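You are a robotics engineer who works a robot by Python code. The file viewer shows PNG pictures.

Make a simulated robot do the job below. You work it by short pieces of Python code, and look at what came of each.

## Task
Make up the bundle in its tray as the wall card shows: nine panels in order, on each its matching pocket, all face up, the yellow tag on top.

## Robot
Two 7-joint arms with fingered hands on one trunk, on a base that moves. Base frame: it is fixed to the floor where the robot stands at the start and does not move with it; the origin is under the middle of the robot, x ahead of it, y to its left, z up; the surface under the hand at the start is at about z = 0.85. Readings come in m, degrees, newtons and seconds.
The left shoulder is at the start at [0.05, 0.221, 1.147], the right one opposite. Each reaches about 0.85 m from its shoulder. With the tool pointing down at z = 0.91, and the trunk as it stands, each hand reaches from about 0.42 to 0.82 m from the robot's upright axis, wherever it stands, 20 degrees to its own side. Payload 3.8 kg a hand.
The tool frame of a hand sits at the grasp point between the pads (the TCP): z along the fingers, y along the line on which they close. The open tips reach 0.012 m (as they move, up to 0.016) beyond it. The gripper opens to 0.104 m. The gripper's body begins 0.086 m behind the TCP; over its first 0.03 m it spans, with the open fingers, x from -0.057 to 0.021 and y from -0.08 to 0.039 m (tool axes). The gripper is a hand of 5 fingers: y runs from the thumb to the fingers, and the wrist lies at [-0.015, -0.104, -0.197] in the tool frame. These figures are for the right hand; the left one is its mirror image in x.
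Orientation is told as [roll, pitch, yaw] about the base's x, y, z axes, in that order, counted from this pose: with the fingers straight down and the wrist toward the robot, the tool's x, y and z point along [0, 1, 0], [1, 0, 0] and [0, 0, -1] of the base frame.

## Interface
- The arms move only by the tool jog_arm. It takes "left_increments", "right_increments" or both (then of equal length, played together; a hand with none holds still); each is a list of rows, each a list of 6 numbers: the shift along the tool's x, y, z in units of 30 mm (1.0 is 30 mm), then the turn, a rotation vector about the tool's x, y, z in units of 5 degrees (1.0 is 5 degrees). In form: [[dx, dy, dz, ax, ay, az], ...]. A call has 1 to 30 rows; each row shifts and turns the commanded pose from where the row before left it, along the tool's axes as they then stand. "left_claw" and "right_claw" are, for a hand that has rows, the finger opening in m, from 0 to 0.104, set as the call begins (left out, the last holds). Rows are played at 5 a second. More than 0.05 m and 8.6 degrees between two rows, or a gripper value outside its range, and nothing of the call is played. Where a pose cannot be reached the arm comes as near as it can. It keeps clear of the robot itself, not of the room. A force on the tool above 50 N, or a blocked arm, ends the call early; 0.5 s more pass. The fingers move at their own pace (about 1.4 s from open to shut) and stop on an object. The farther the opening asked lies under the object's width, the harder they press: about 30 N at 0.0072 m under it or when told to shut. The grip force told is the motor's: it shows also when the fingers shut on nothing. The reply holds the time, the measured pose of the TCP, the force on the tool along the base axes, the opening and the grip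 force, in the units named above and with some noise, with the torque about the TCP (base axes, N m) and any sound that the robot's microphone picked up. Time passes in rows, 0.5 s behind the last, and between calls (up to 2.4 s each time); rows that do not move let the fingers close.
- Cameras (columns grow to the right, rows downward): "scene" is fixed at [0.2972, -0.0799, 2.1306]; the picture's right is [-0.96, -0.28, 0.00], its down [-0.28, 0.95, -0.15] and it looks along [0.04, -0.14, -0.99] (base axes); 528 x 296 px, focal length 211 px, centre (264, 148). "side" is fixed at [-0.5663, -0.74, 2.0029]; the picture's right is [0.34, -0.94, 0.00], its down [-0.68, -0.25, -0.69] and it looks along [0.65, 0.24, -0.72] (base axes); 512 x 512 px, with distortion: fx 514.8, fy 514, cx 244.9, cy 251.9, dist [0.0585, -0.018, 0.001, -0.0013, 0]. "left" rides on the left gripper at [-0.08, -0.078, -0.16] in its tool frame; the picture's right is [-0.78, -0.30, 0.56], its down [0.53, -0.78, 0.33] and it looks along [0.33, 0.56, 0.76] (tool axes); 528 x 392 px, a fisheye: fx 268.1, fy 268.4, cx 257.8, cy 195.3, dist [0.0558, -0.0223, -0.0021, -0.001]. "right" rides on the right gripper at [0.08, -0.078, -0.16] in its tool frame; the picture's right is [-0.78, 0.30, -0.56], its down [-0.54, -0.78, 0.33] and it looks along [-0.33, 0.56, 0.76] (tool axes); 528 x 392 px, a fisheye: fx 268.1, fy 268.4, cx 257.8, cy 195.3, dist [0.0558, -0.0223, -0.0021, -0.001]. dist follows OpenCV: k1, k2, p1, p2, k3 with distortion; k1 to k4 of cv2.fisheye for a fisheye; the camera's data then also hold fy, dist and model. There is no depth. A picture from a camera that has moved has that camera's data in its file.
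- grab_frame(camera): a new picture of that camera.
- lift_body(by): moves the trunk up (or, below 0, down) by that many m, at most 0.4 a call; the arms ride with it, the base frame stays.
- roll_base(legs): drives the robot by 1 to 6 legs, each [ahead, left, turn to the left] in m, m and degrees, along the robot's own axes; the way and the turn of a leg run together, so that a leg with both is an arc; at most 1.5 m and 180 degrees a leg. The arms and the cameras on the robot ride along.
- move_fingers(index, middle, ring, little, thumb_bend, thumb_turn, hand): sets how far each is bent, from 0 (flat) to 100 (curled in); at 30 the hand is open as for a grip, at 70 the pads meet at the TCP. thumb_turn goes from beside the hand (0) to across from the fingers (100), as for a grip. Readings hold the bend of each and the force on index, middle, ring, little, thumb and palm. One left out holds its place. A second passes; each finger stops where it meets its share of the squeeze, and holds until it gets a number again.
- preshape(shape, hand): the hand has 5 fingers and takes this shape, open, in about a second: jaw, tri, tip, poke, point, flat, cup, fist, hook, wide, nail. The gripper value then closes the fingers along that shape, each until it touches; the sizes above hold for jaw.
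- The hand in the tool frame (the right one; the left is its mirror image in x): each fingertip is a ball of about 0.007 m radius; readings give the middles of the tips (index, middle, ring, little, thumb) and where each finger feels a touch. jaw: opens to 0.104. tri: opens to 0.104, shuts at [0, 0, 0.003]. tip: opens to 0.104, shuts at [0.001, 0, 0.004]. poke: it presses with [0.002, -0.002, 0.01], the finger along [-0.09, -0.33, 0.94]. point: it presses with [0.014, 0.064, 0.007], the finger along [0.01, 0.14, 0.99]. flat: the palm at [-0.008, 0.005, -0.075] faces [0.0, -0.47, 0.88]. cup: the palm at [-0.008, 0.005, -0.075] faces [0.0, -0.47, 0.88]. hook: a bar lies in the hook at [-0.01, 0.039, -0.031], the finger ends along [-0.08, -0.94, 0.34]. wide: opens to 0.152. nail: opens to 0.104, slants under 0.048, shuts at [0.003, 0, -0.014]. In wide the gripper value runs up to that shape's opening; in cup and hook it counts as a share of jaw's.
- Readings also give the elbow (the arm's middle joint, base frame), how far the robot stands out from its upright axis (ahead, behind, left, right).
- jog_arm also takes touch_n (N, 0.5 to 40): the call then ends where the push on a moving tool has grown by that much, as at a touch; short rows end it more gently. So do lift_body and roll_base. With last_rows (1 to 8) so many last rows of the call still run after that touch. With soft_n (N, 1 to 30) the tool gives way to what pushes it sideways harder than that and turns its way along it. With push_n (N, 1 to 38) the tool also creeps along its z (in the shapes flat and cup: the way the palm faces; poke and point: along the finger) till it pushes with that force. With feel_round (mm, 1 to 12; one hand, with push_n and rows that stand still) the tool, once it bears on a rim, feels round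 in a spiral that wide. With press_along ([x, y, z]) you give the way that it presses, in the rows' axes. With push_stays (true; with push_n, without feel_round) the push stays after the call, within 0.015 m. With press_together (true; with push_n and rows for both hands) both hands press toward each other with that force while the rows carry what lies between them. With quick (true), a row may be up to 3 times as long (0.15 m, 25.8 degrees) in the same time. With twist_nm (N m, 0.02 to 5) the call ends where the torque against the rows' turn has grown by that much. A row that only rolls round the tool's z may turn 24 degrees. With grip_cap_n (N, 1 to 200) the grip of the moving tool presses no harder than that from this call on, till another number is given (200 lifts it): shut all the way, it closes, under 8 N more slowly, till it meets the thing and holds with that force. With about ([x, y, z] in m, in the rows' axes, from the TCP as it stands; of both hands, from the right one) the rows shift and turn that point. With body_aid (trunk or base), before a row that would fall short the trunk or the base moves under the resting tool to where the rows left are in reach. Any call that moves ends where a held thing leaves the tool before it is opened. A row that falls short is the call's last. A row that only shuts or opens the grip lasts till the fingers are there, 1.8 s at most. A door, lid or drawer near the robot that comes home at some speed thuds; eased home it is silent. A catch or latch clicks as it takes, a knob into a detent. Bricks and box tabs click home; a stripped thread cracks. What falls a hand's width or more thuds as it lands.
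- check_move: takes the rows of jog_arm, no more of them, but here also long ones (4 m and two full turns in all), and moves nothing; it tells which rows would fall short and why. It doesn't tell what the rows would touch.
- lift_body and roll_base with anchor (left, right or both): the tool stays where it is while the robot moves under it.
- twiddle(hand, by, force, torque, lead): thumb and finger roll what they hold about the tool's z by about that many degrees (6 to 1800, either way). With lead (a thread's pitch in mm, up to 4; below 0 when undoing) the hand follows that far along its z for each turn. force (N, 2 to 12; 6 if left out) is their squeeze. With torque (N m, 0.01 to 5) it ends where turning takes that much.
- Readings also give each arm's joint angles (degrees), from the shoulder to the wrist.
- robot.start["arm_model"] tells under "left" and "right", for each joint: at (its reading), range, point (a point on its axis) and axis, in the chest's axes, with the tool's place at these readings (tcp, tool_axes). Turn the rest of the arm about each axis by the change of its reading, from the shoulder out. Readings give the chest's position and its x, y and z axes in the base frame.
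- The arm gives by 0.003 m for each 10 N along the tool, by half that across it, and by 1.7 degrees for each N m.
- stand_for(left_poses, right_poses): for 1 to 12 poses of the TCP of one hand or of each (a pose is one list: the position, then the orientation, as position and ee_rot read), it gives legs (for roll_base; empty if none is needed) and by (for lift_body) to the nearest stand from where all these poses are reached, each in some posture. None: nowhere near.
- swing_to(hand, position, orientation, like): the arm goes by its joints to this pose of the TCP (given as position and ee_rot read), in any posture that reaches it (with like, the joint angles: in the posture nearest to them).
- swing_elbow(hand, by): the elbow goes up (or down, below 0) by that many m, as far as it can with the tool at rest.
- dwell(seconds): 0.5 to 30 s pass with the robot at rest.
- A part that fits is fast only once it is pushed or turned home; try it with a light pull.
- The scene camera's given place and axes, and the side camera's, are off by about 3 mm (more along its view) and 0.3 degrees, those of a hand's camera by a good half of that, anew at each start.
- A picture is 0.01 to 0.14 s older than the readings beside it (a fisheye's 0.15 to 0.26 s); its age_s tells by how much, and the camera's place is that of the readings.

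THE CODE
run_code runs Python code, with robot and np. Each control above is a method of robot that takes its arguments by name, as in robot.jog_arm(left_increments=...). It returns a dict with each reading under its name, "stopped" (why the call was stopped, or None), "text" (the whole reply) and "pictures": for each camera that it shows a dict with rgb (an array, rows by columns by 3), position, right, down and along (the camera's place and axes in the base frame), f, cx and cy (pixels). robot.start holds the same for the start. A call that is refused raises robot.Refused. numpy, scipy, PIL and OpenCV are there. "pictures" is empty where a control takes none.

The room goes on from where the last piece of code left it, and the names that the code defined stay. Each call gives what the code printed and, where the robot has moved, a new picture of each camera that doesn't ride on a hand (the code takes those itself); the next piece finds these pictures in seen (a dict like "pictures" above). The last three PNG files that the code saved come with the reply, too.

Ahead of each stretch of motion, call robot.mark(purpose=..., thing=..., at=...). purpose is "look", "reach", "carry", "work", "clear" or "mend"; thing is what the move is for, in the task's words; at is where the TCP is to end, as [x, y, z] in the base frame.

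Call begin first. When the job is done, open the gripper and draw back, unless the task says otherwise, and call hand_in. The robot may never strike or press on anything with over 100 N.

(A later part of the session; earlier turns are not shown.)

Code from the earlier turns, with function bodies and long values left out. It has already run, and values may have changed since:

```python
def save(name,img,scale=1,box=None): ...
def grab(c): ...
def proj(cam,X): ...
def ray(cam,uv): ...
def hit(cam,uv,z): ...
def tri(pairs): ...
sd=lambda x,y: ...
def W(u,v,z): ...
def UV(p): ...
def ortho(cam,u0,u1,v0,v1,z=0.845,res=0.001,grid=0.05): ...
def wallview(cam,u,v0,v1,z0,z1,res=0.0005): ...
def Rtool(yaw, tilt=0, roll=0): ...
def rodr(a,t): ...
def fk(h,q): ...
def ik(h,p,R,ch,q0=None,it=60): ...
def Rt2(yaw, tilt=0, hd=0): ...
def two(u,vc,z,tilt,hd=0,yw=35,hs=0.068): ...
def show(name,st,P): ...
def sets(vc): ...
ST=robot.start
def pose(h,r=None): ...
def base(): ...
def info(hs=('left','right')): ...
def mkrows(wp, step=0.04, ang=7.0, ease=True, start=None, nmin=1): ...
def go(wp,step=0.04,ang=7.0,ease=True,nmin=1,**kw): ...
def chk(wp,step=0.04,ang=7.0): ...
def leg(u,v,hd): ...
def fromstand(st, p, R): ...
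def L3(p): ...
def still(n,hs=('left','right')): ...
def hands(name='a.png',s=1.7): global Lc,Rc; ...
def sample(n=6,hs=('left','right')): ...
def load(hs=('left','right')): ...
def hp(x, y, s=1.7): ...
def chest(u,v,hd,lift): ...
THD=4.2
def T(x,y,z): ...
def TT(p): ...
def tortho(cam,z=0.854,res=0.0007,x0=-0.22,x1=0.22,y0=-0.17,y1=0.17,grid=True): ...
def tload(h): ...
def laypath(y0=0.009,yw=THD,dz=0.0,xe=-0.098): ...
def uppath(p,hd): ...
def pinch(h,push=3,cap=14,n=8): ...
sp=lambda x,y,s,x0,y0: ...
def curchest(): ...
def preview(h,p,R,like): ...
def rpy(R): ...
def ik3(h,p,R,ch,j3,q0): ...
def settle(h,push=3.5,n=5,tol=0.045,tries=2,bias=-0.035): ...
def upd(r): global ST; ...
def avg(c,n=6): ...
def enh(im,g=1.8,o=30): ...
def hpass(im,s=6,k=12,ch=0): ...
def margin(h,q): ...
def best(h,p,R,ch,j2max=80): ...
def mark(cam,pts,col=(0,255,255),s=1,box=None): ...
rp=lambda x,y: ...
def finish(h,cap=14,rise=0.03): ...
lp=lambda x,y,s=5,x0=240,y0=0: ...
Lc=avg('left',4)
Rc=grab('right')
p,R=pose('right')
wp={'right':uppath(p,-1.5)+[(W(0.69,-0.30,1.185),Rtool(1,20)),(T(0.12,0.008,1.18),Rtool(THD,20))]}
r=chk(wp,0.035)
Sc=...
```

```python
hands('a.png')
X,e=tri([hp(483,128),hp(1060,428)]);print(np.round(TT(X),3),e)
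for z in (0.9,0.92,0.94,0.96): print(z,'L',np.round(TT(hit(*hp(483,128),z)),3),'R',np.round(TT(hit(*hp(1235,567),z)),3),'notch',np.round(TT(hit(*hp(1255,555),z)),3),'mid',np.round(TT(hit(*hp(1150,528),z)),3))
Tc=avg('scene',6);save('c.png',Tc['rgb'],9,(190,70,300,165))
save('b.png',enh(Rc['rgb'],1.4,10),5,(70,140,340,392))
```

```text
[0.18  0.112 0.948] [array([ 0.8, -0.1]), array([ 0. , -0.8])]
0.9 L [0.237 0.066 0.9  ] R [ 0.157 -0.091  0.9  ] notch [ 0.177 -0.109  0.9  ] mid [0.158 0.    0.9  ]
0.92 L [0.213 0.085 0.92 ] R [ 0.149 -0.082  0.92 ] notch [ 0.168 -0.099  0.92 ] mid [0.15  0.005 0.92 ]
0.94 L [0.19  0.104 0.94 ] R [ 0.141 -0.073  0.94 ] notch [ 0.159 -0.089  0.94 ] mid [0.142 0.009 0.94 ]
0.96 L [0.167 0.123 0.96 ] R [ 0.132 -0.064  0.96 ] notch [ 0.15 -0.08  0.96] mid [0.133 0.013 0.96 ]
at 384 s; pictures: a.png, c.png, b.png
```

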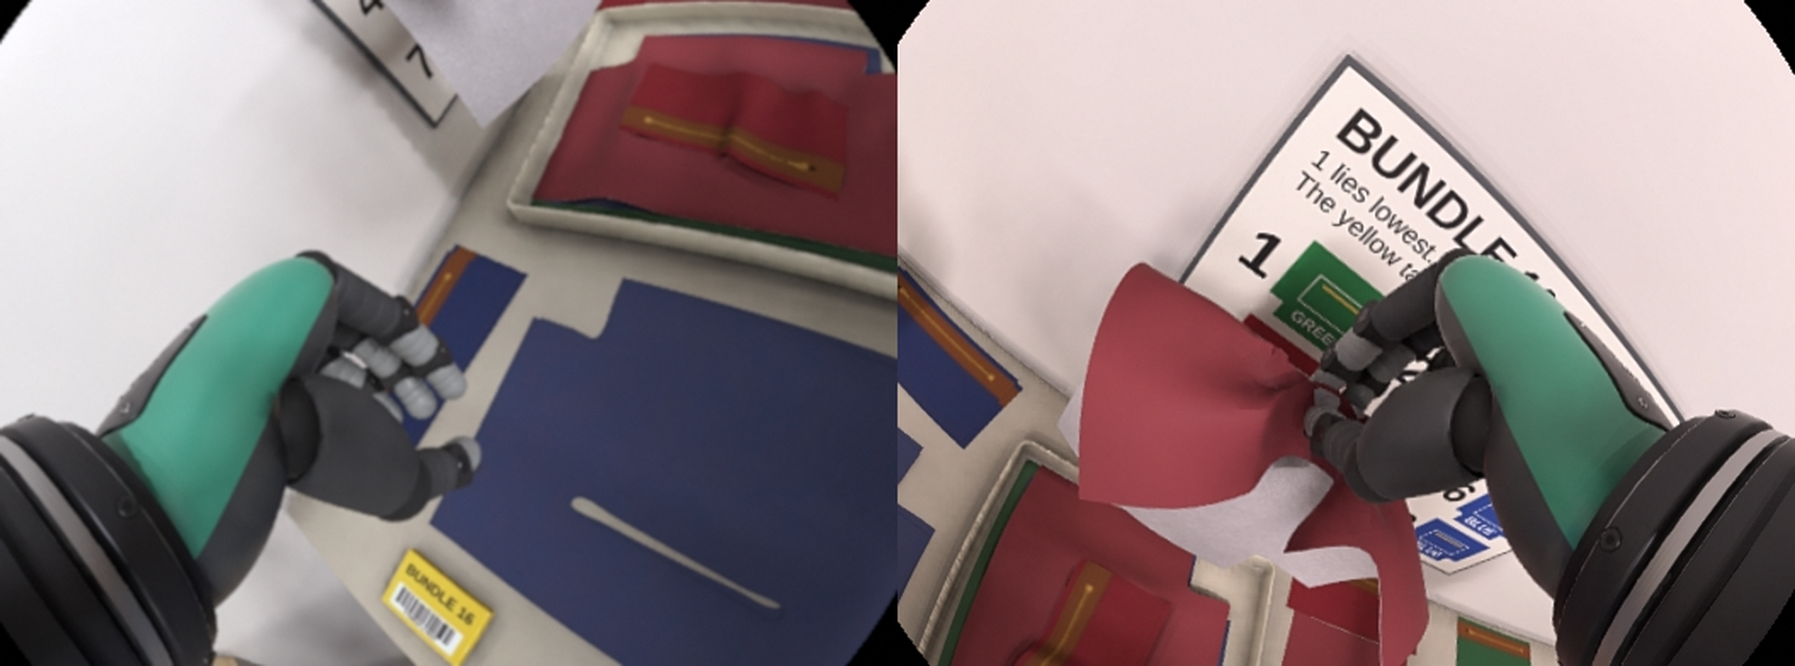

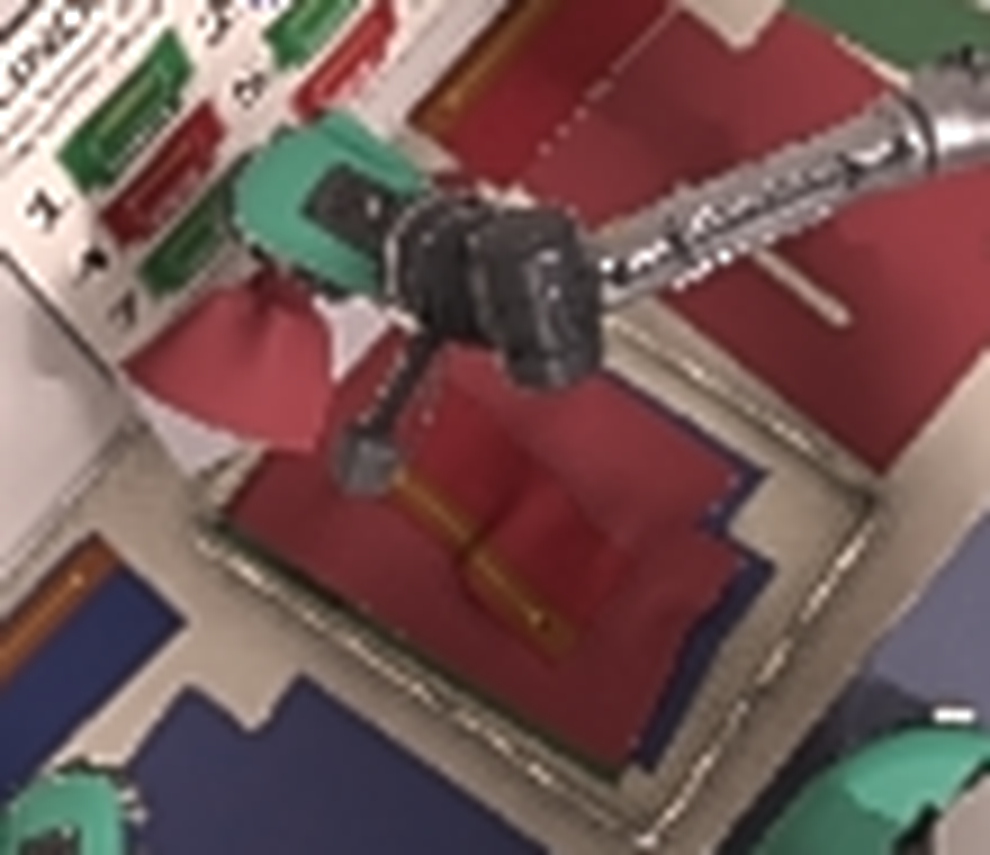

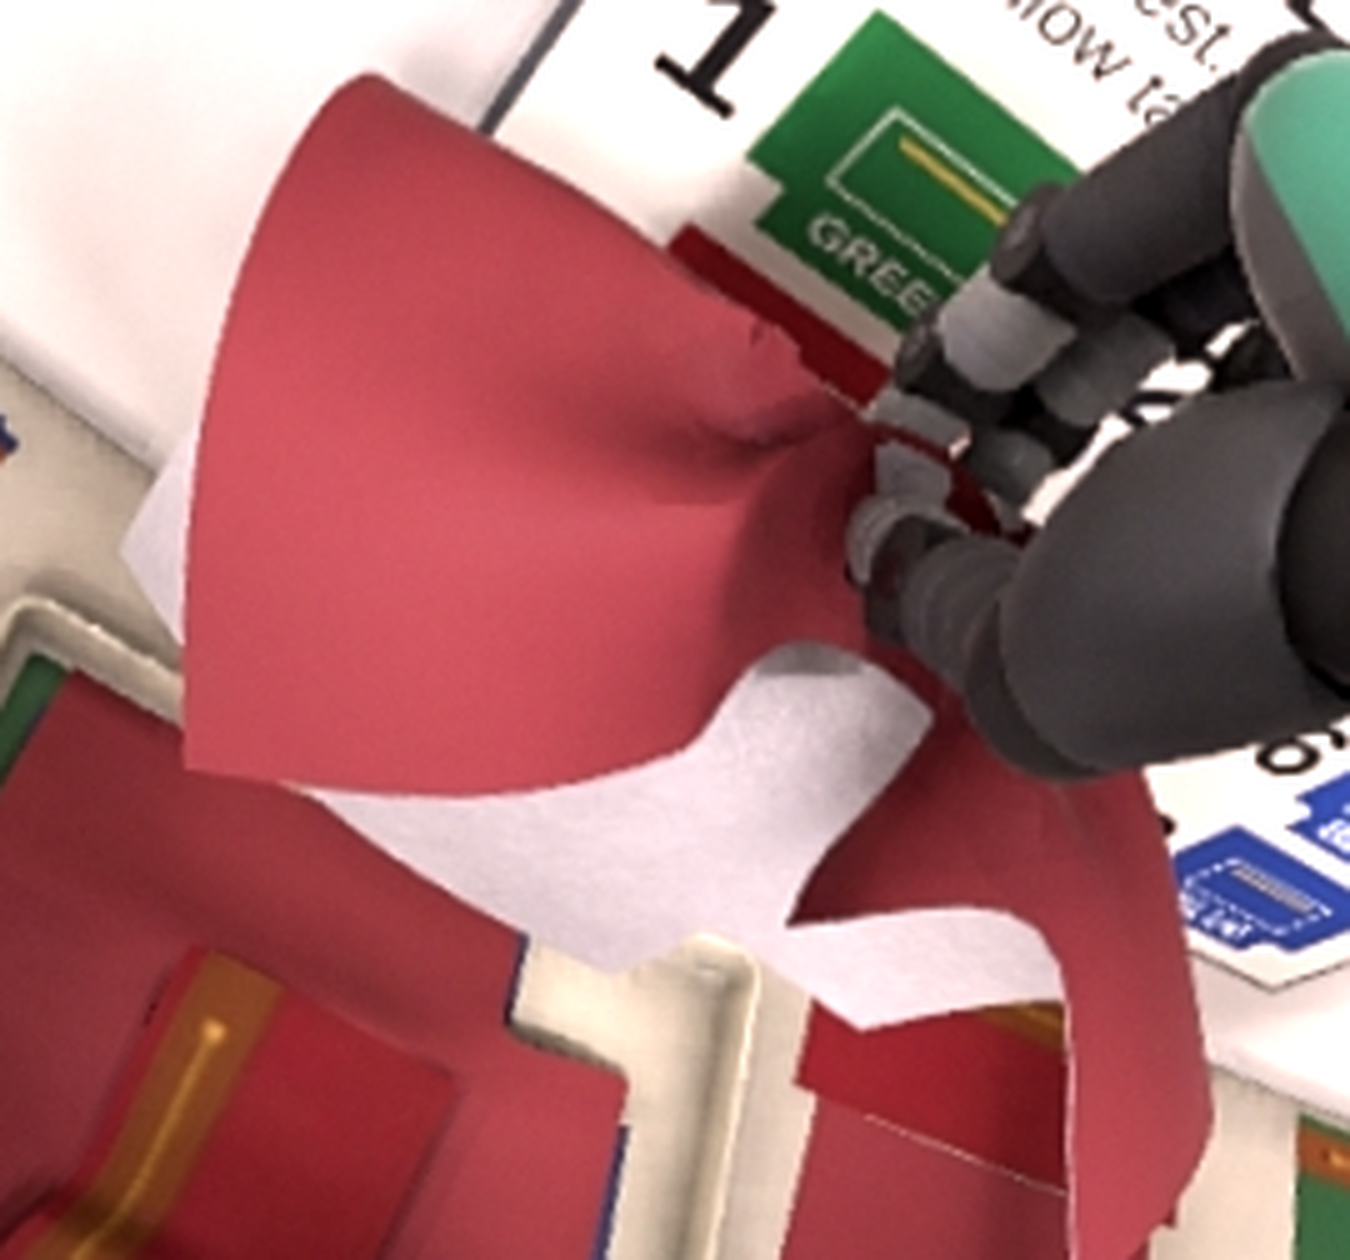

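```python
wp={'right':[(T(0.137,0.004,1.12),Rtool(15,20)),(T(0.128,0.004,1.085),Rtool(15,19)),(T(0.085,0.005,1.045),Rtool(12,15)),(T(0.02,0.007,0.99),Rtool(8,7)),(T(-0.042,0.008,0.945),Rtool(5,-4))]}
r=chk(wp,0.024)
if 'every row is in reach' in r['text']:
    go(wp,step=0.024)
    info(['right'])
    Sc=grab('side');save('b.png',Sc['rgb'],6,(170,170,340,330))
    hands('a.png')
    save('c.png',np.hstack([enh(tortho(Lc,0.865),2,10),enh(tortho(Rc,0.865),1.6,10)]),1.5)
```

```text
every row is in reach
right fingertips at the last pose, as now bent (base frame): [[0.452, -0.344, 0.941], [0.446, -0.359, 0.941], [0.437, -0.374, 0.946], [0.435, -0.389, 0.958], [0.437, -0.343, 0.946]]
t 387.3 base [ 0.092 -0.113  0.5  ] chest [0.0371, -0.1361, 1.216] [0.9267, -0.3679, -0.077]
right uvz [ 0.537  -0.1536  0.9464] rot [-0.1  3.9  5.3] F [0.0, 0.3, -0.8] w 0.0069 g 14.2 ff [0.0, 0.1, 0.0, 0.0, 0.1, 0.0] q [ 83  40 -90 120  47 -81  78] el [ 0.36 -0.49  1.17]
at 388 s; pictures: scene, side, b.png, a.png, c.png
```

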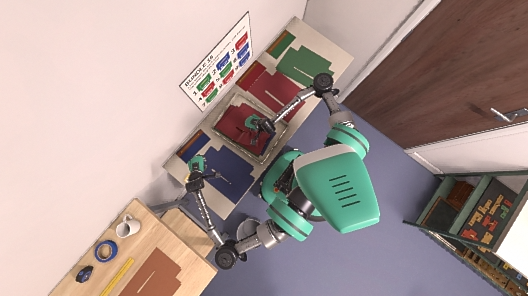

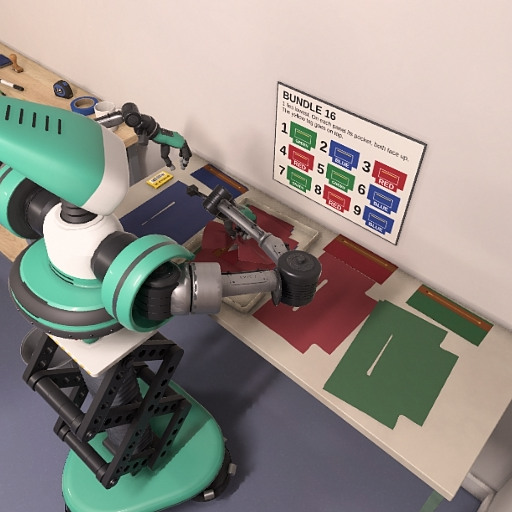

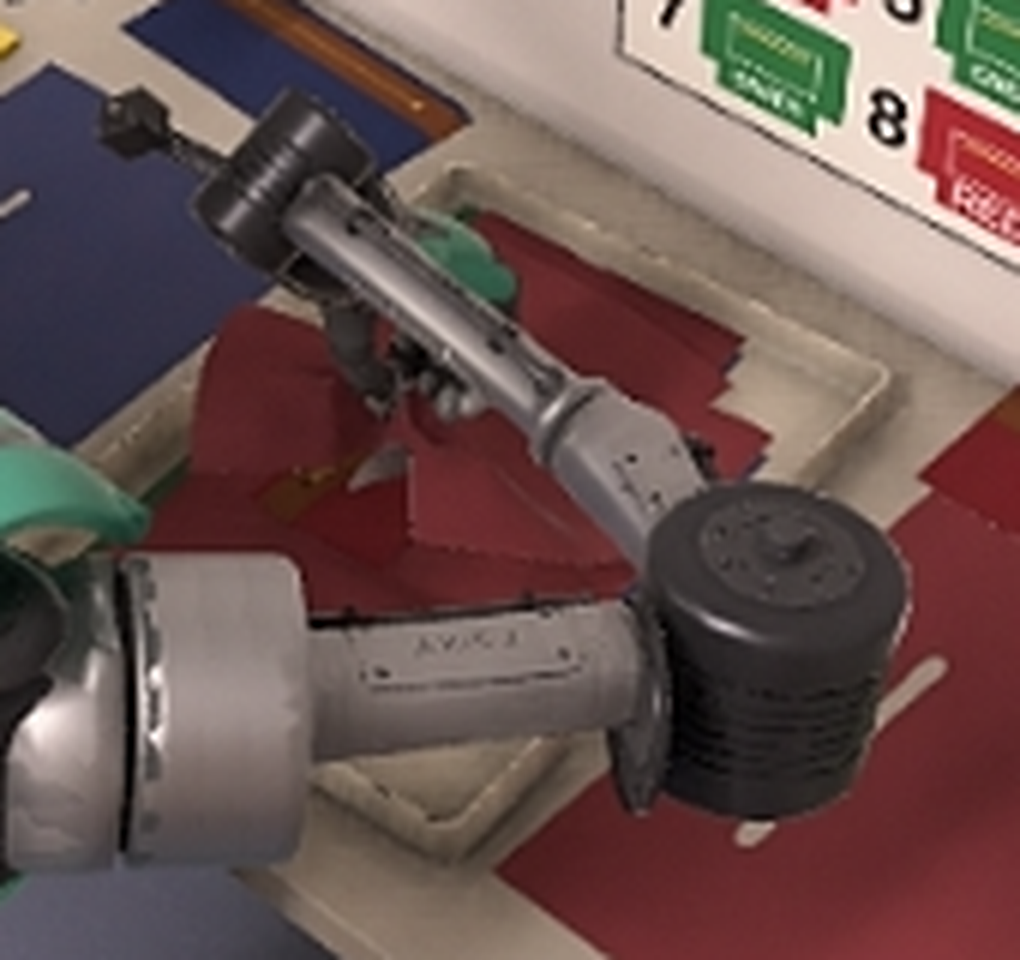

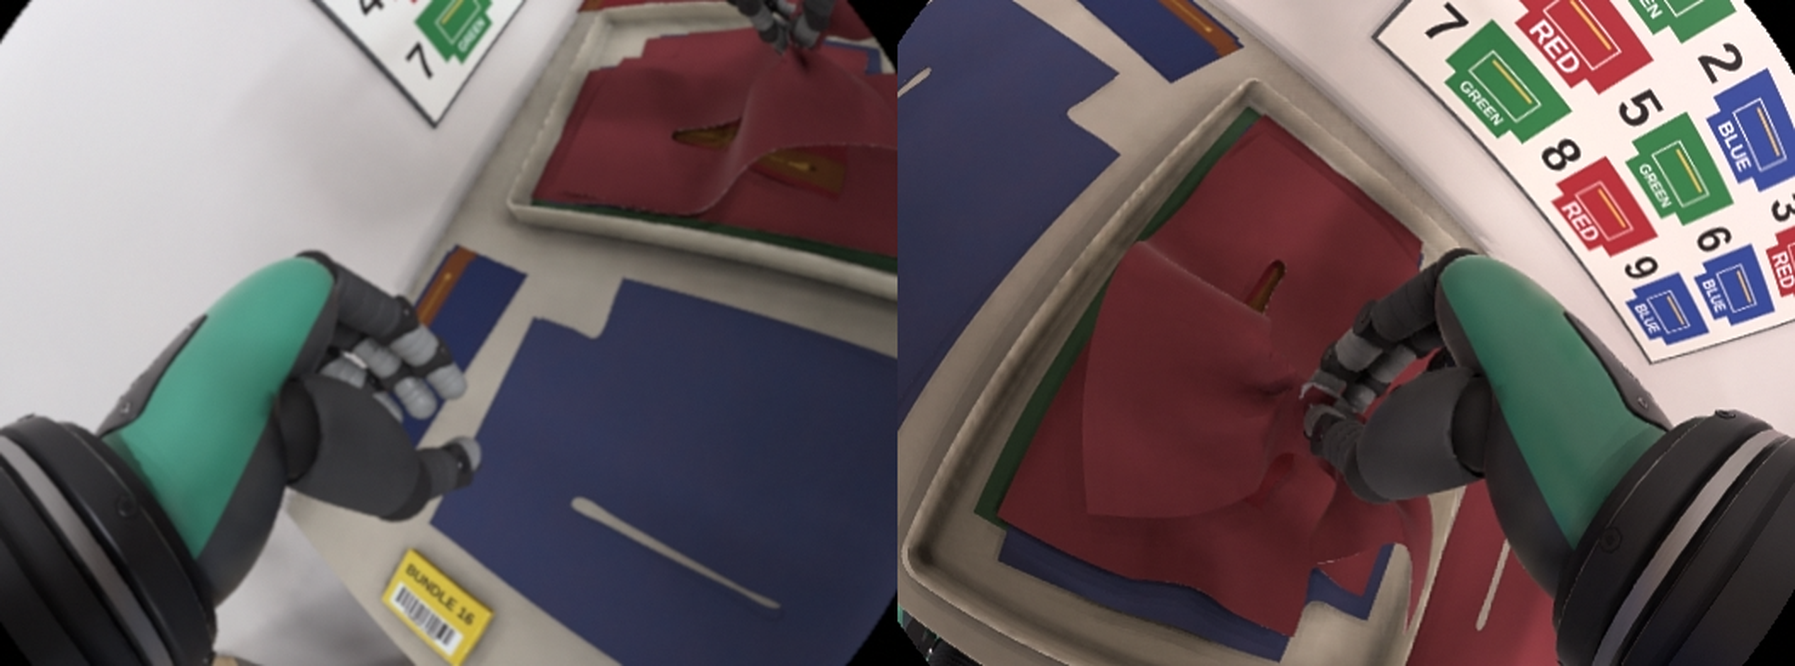

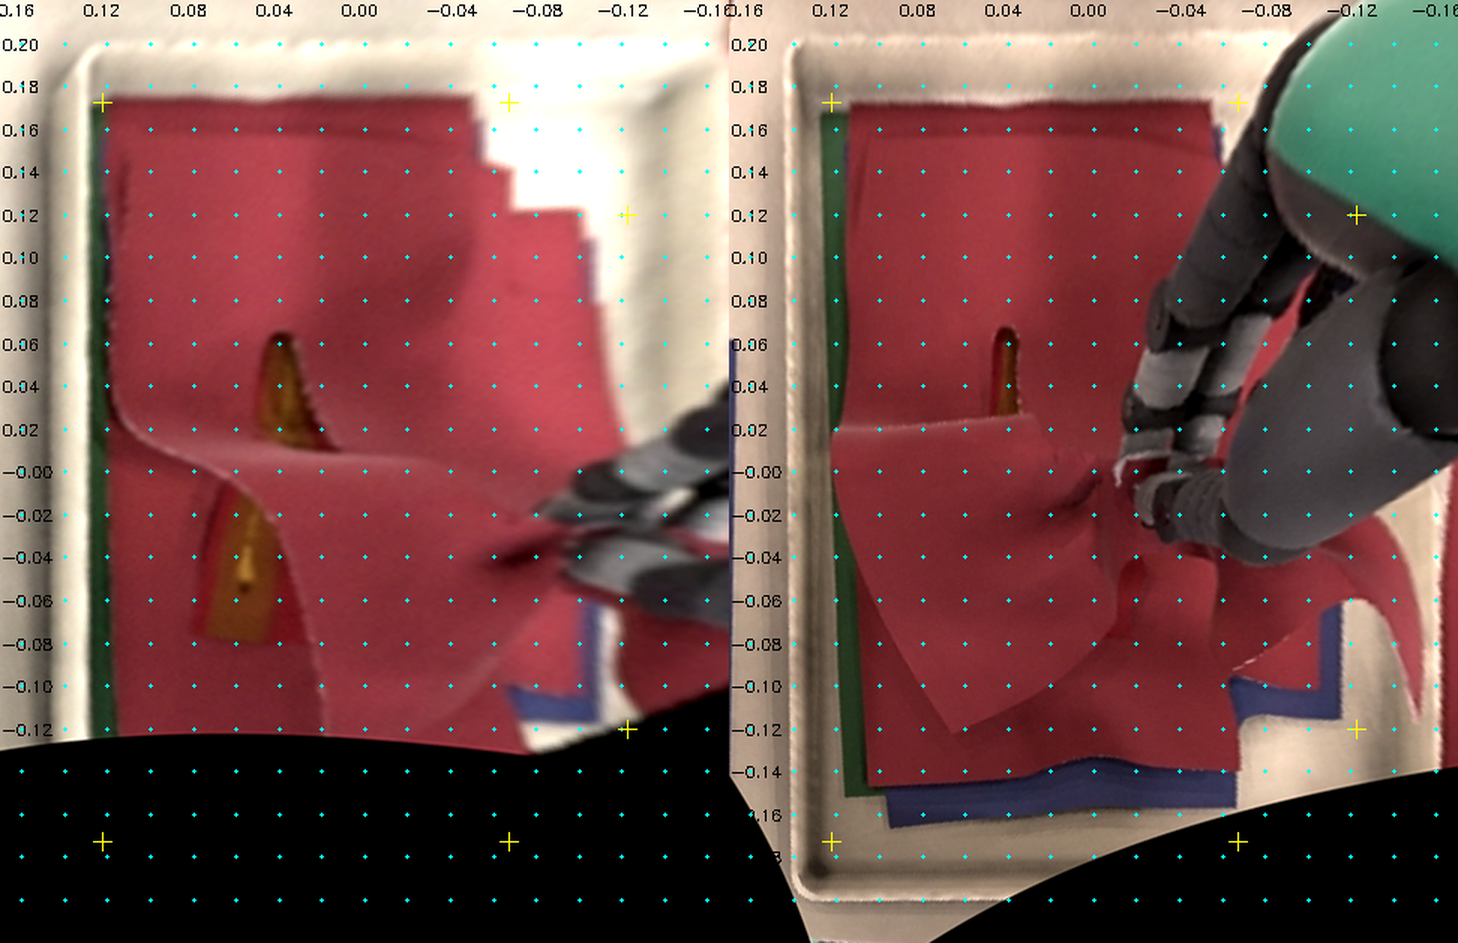

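```python
go({'right':[(T(-0.062,0.008,0.91),Rtool(4.5,-4)),(T(-0.068,0.008,0.874),Rtool(4.5,0.5))]},step=0.016)
print(tload('right'))
robot.mark(purpose='clear',thing='red panel 4',at=list(map(float,T(-0.095,0.008,0.93))))
p,R=pose('right');x,y,z=TT(p)
rows=mkrows({'right':[(T(-0.072,y,z-0.003),Rtool(4.5,1)),(T(-0.097,y,z-0.003),Rtool(4.5,1.5))]},step=0.005,ease=False)
rows['right_increments']+=[[0]*6]*1
upd(robot.jog_arm(**rows,right_claw=0.075,push_n=1.8,grip_cap_n=200))
info(['right']);print(tload('right'))
go({'right':[(T(-0.097,0.006,0.93),Rtool(4.5,1))]},step=0.025)
Sc=grab('side');save('b.png',Sc['rgb'],6,(170,170,340,330))
hands('a.png')
save('c.png',np.hstack([enh(tortho(Lc,0.868),2,10),enh(tortho(Rc,0.868),1.6,10)]),1.5)
```

```text
(np.float64(0.09777259252661519), np.float64(-0.01595056148697309))
t 391.4 base [ 0.092 -0.113  0.5  ] chest [0.0371, -0.1361, 1.2163] [0.9267, -0.3679, -0.0767]
right uvz [ 0.4812 -0.1563  0.8689] rot [ 0.2 -1.6  4.4] F [0.8, -1.1, 2.1] w 0.0757 g 0.1 ff [0.0, 0.1, 0.0, 0.0, 0.0, 0.0] q [ 73  42 -99 128  24 -81  92] el [ 0.34 -0.5   1.12]
(np.float64(2.0713138102330872), np.float64(-0.07585364926945096))
at 393 s; pictures: scene, side, b.png, a.png, c.png
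```

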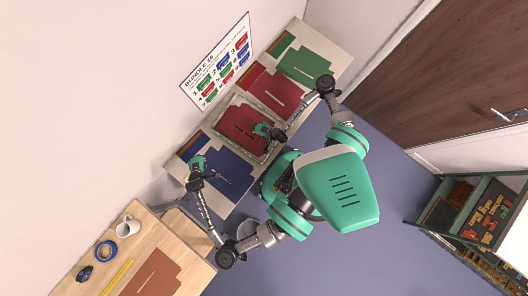

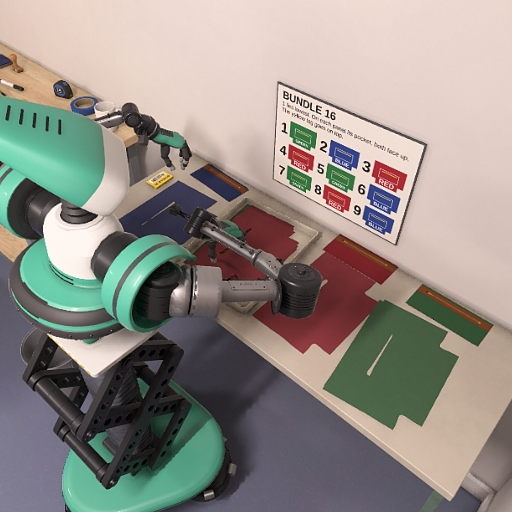

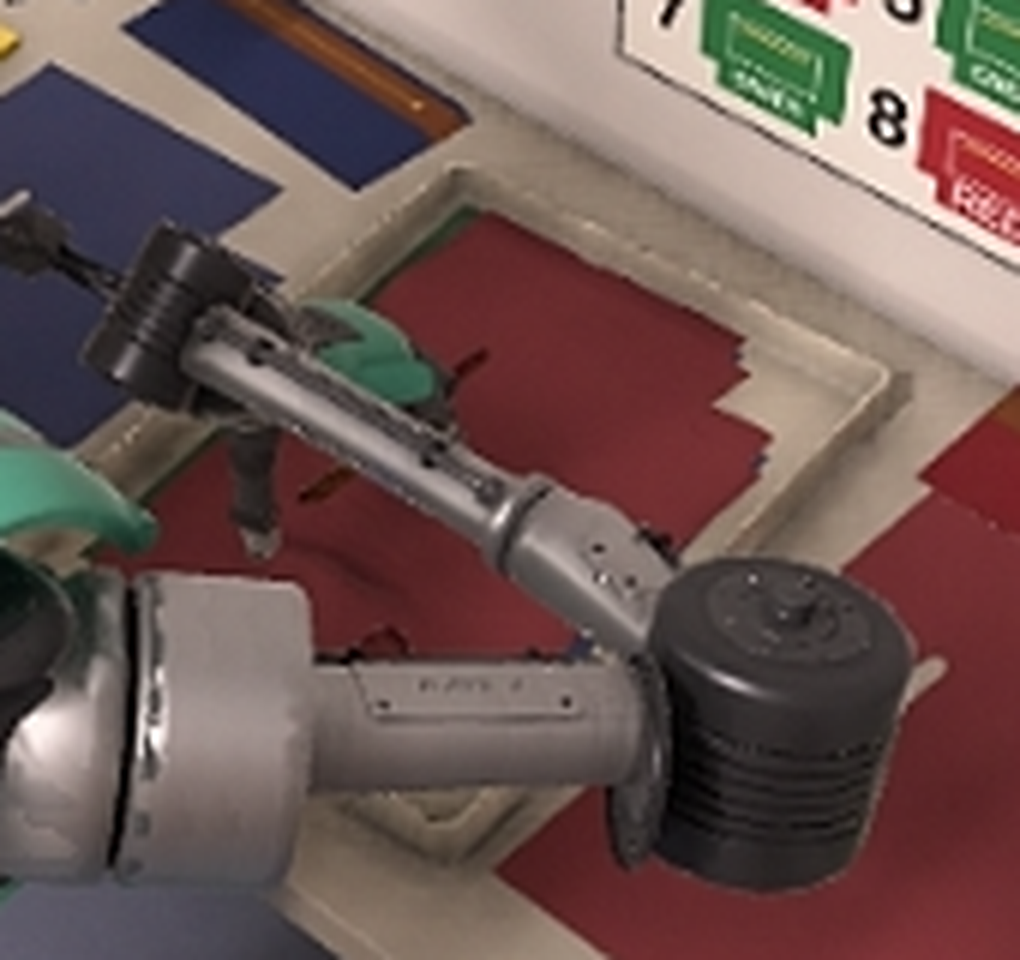

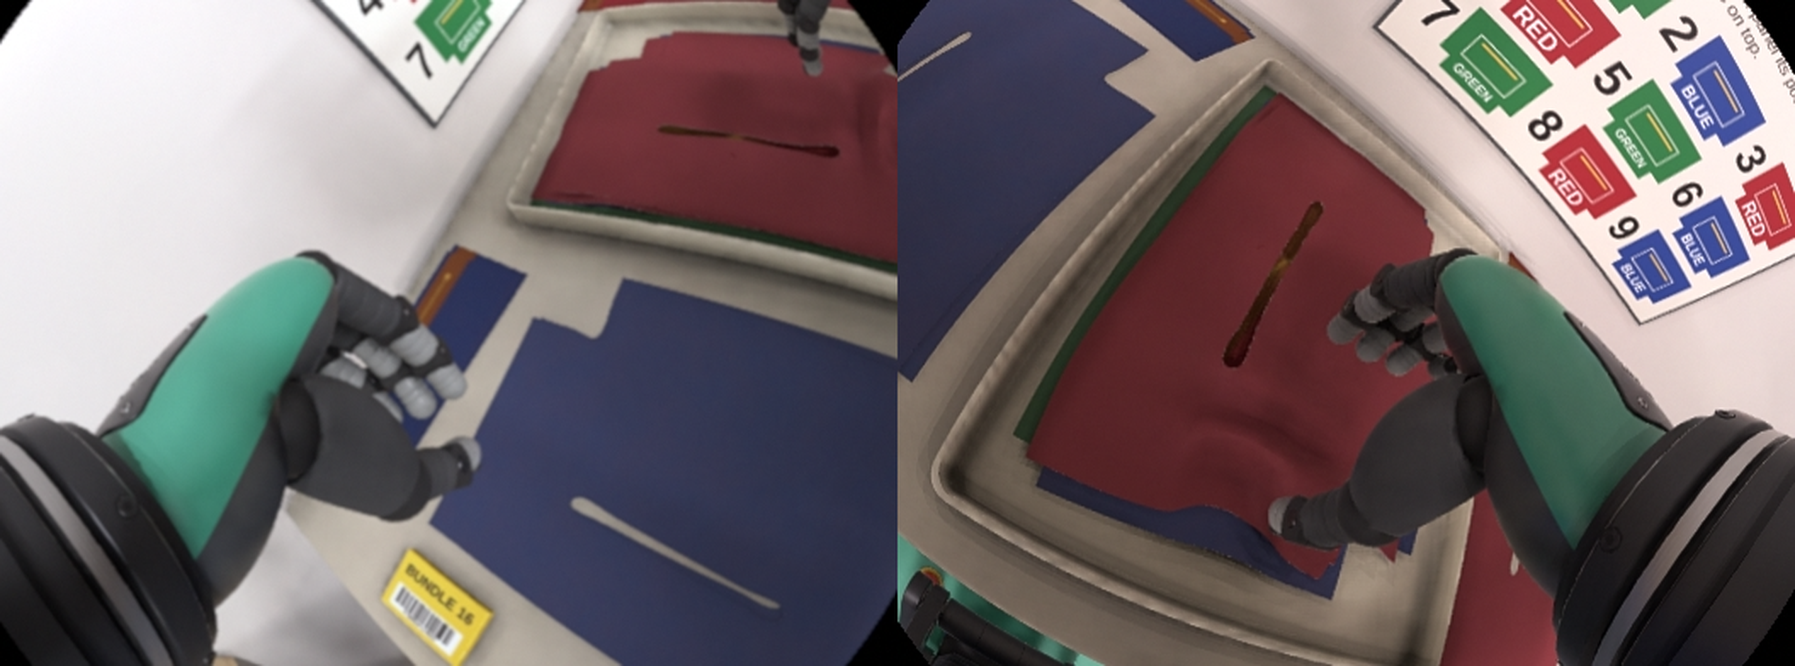

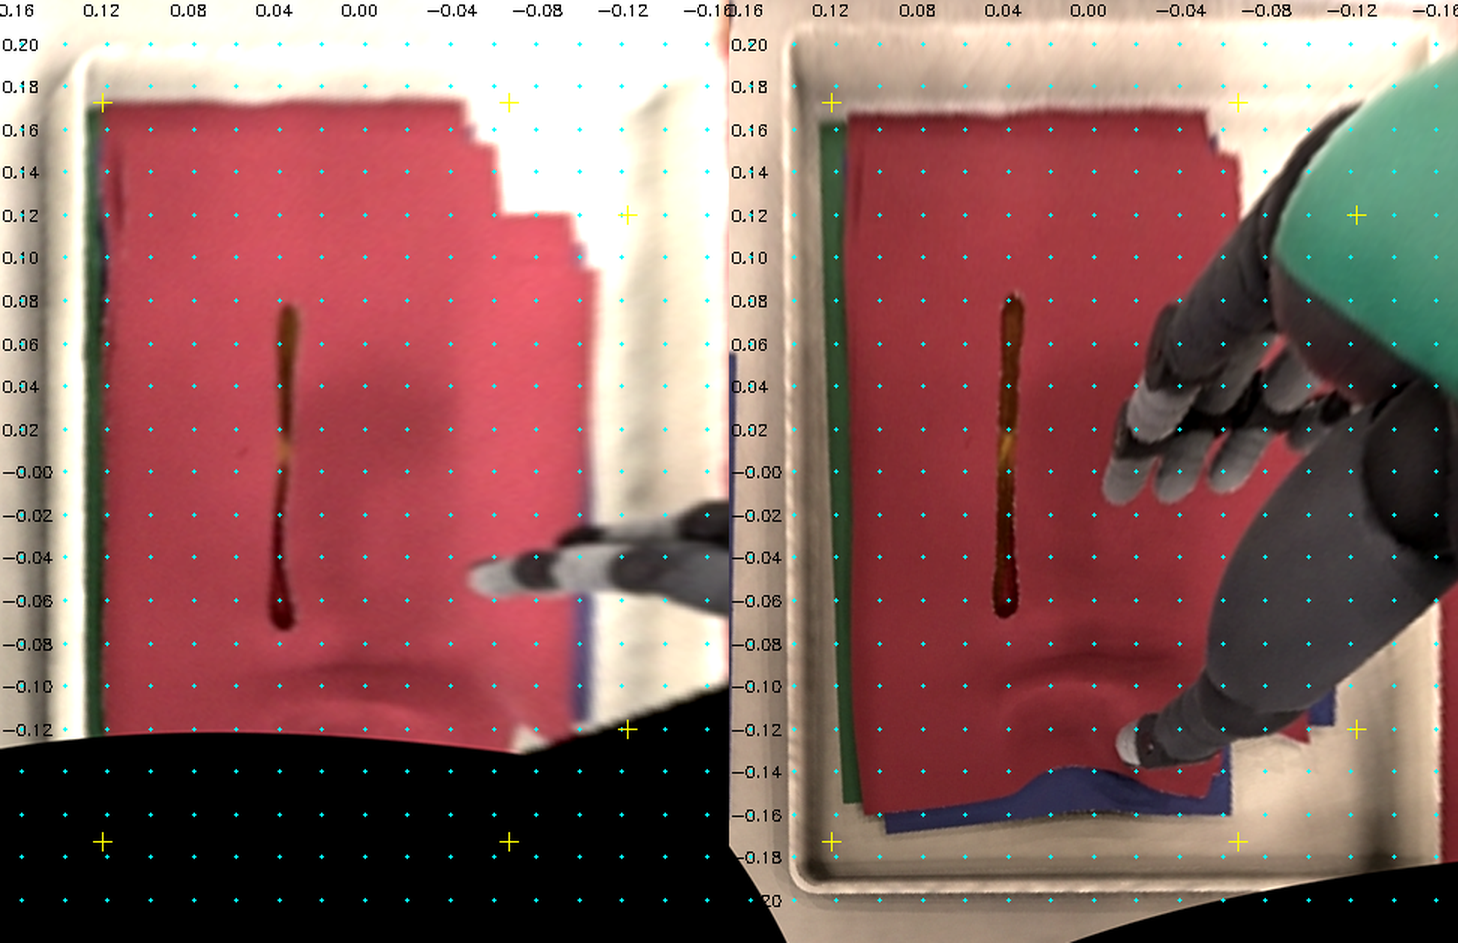

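```python
RP=Rtool(-72,2.0,13)
wp={'right':[(W(0.56,-0.22,0.985),Rtool(-10,2,3)),(W(0.70,-0.35,0.965),Rtool(-48,2,9)),(W(0.778,-0.395,0.90),RP),(W(0.785,-0.397,0.867),RP)]}
r=chk(wp,0.035)
if 'every row is in reach' in r['text']:
    robot.mark(purpose='reach',thing='red pocket for panel 4',at=list(map(float,W(0.785,-0.397,0.864))))
    go(wp,step=0.035,right_claw=0.085,grip_cap_n=14)
    settle('right',push=2.6,n=5,tol=0.04,bias=-0.025)
    print(ST.get('right_mean force'));info(['right'])
    Rc=avg('right',3);print(UV(Rc['position']))
    save('a.png',Rc['rgb'],2.5)
```

```text
every row is in reach
right fingertips at the last pose, as now bent (base frame): [[0.581, -0.708, 0.866], [0.564, -0.708, 0.862], [0.547, -0.707, 0.861], [0.529, -0.706, 0.872], [0.581, -0.618, 0.862]]
  settle F 2.7 tx -0.088 z 0.8644 w 0.0853 g 0.1 [12.6, -1.9, -94.0]
  settle F 3.7 tx -0.087 z 0.8639 w 0.0856 g 0.0 [12.8, -2.3, -94.2]
  settle F 2.5 tx -0.064 z 0.8638 w 0.0855 g 0.2 [12.8, -2.3, -94.2]
[-0.22, -1.13, 2.64]
t 400.0 base [ 0.092 -0.113  0.5  ] chest [0.0357, -0.1346, 1.216] [0.9266, -0.3679, -0.0771]
right uvz [ 0.7861 -0.3969  0.8638] rot [ 12.8  -2.3 -72. ] F [0.0, -1.1, 2.6] w 0.0855 g 0.2 ff [0.0, 0.0, 0.1, 0.0, 0.0, 0.0] q [ 75  23 -83  47  35 -75 111] el [ 0.4  -0.42  1.12]
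[ 0.8002843  -0.30319567  1.0342    ]
at 400 s; pictures: scene, side, a.png
```

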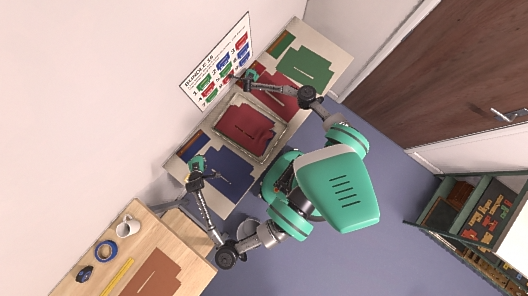

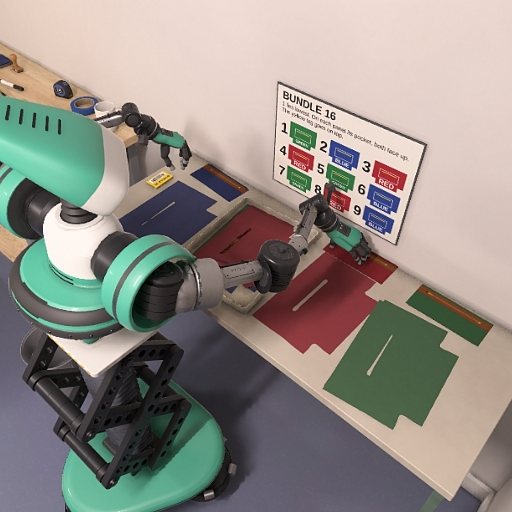

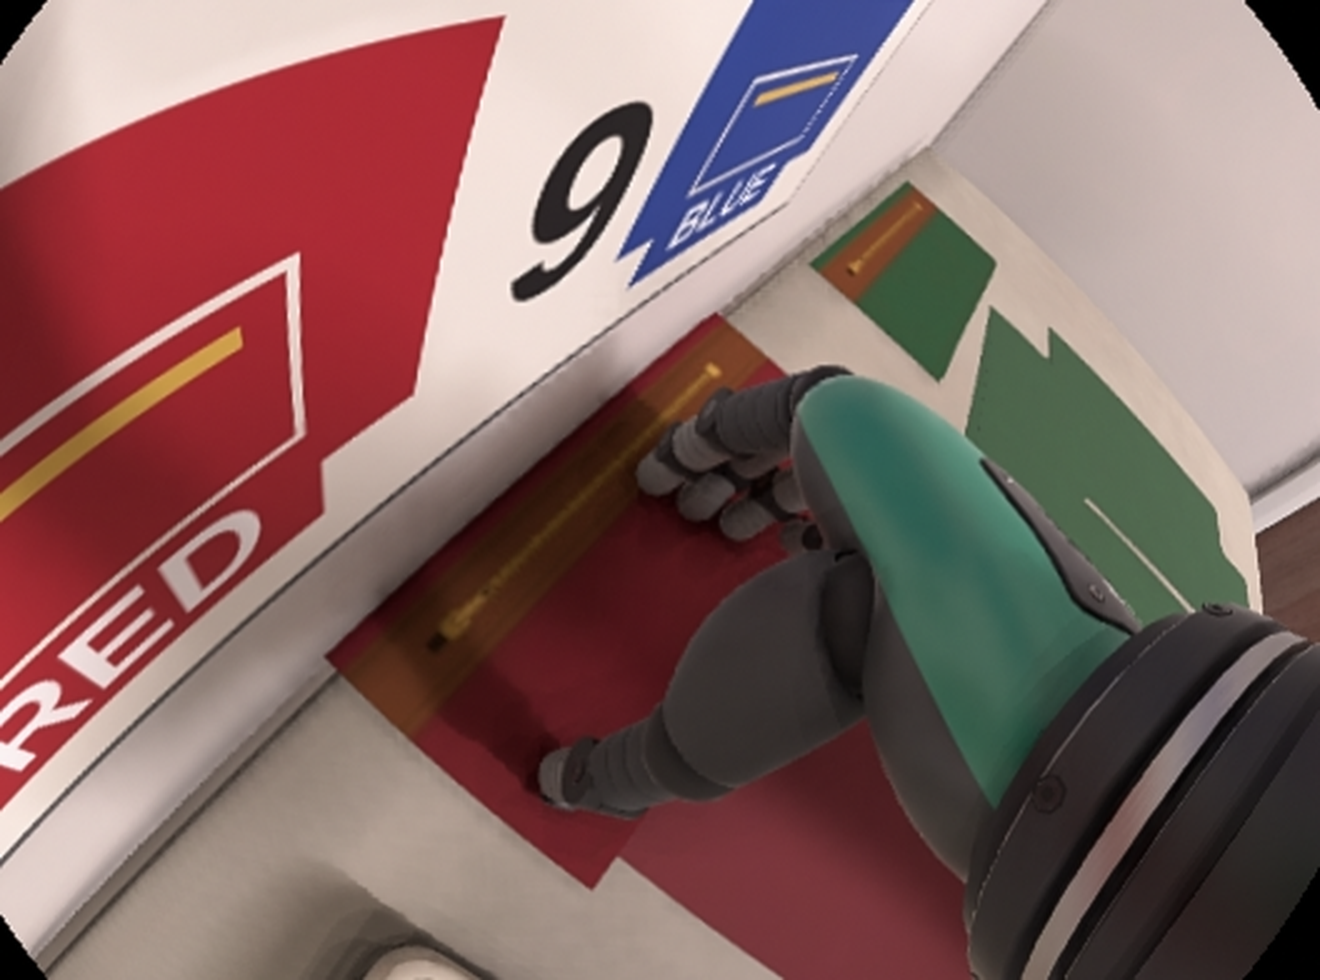

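```python
upd(robot.jog_arm(right_increments=[[0,0,0,-0.04,0,0]]+[[0]*6]*4,right_claw=0.055))
info(['right']);print(tload('right'),ST.get('right_mean force'))
Rc=avg('right',3);Sc=avg('side',3)
save('a.png',enh(Rc['rgb'],1.5,0),2.5);save('b.png',enh(Sc['rgb'],1.5,10),9,(310,210,420,310))
```

```text
t 401.5 base [ 0.092 -0.113  0.5  ] chest [0.0355, -0.1345, 1.216] [0.9266, -0.368, -0.0769]
right uvz [ 0.7849 -0.3965  0.8653] rot [ 12.9  -2.8 -72. ] F [-0.6, -0.9, 4.4] w 0.0359 g 2.4 ff [0.0, 0.0, 0.0, 0.0, 0.1, 0.1] q [ 75  23 -83  48  35 -75 112] el [ 0.4  -0.42  1.13]
(np.float64(4.3578712801341375), np.float64(-0.059968190556560864)) [0.22, -0.38, 3.96]
at 402 s; pictures: scene, side, a.png, b.png
```

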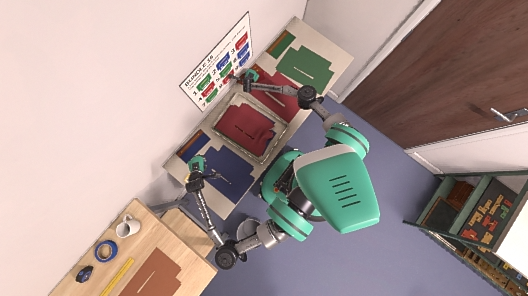

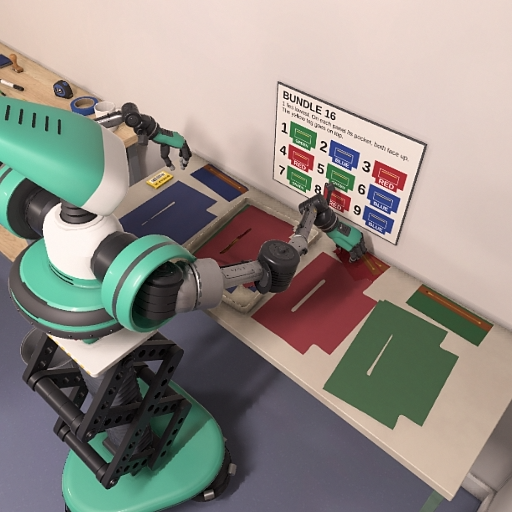

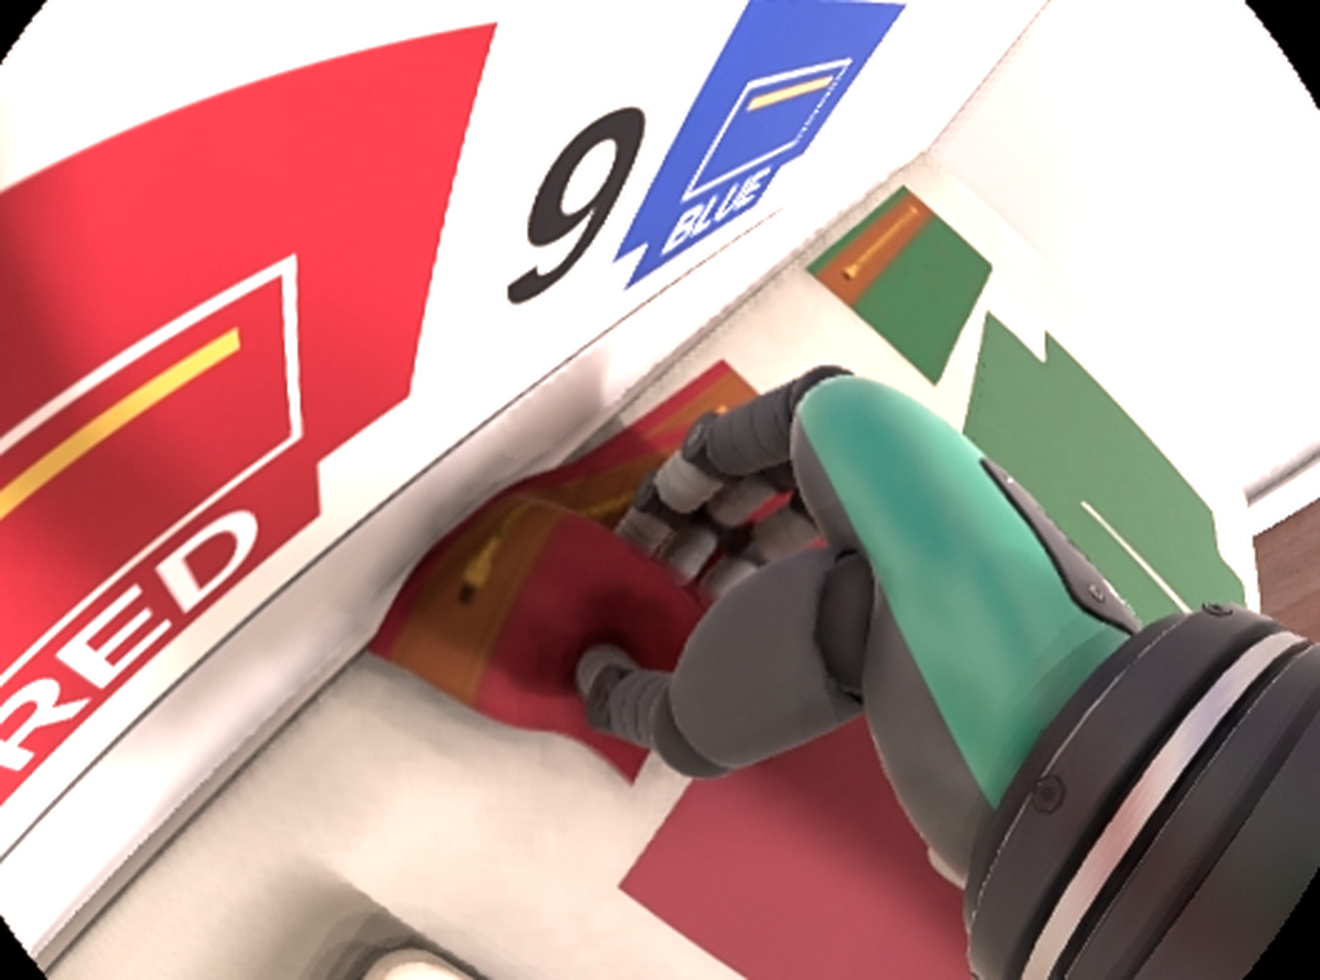

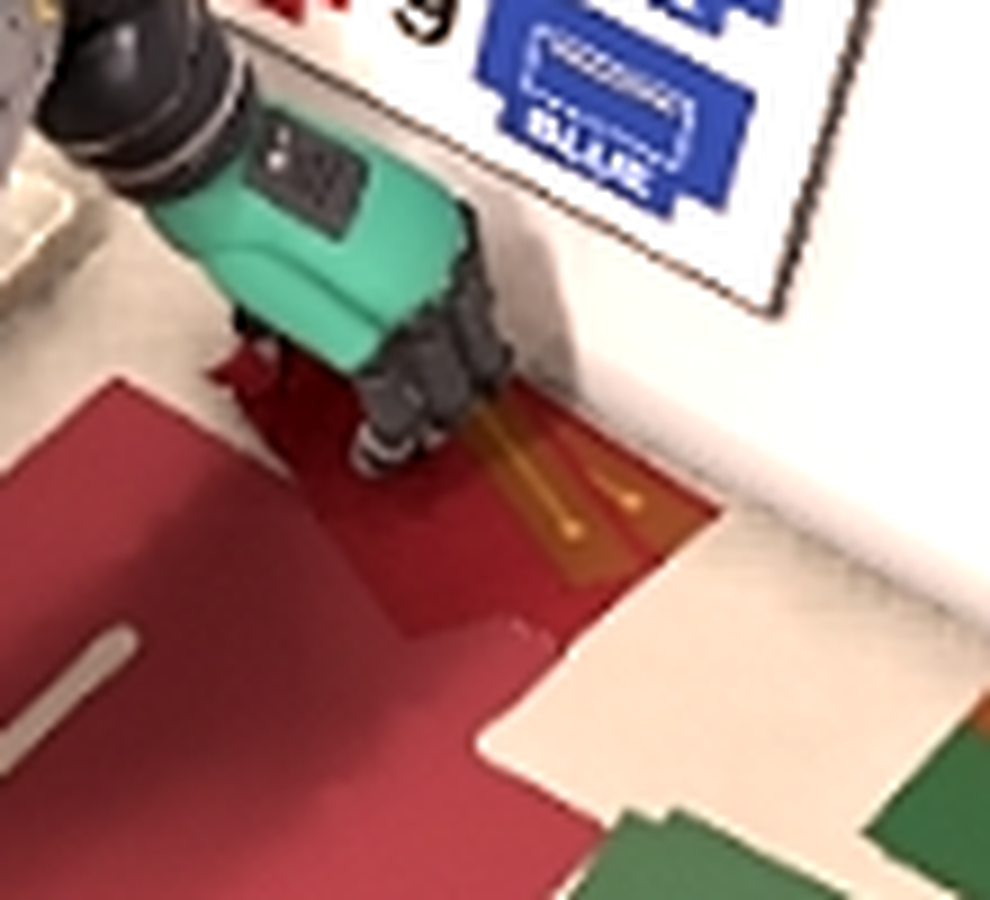

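```python
Rc=avg('right',6);Sc=avg('side',8)
a=ortho(Rc,0.68,0.86,-0.58,-0.28,0.854,0.0003,0.02);b=ortho(Sc,0.68,0.86,-0.58,-0.28,0.854,0.0003,0.02)
save('a.png',np.vstack([enh(a,2.2,10),enh(b,2,10)]),1.0)
save('b.png',enh(Rc['rgb'],2.6,10),8,(130,170,310,330))
```

```text
at 402 s; pictures: a.png, b.png
```

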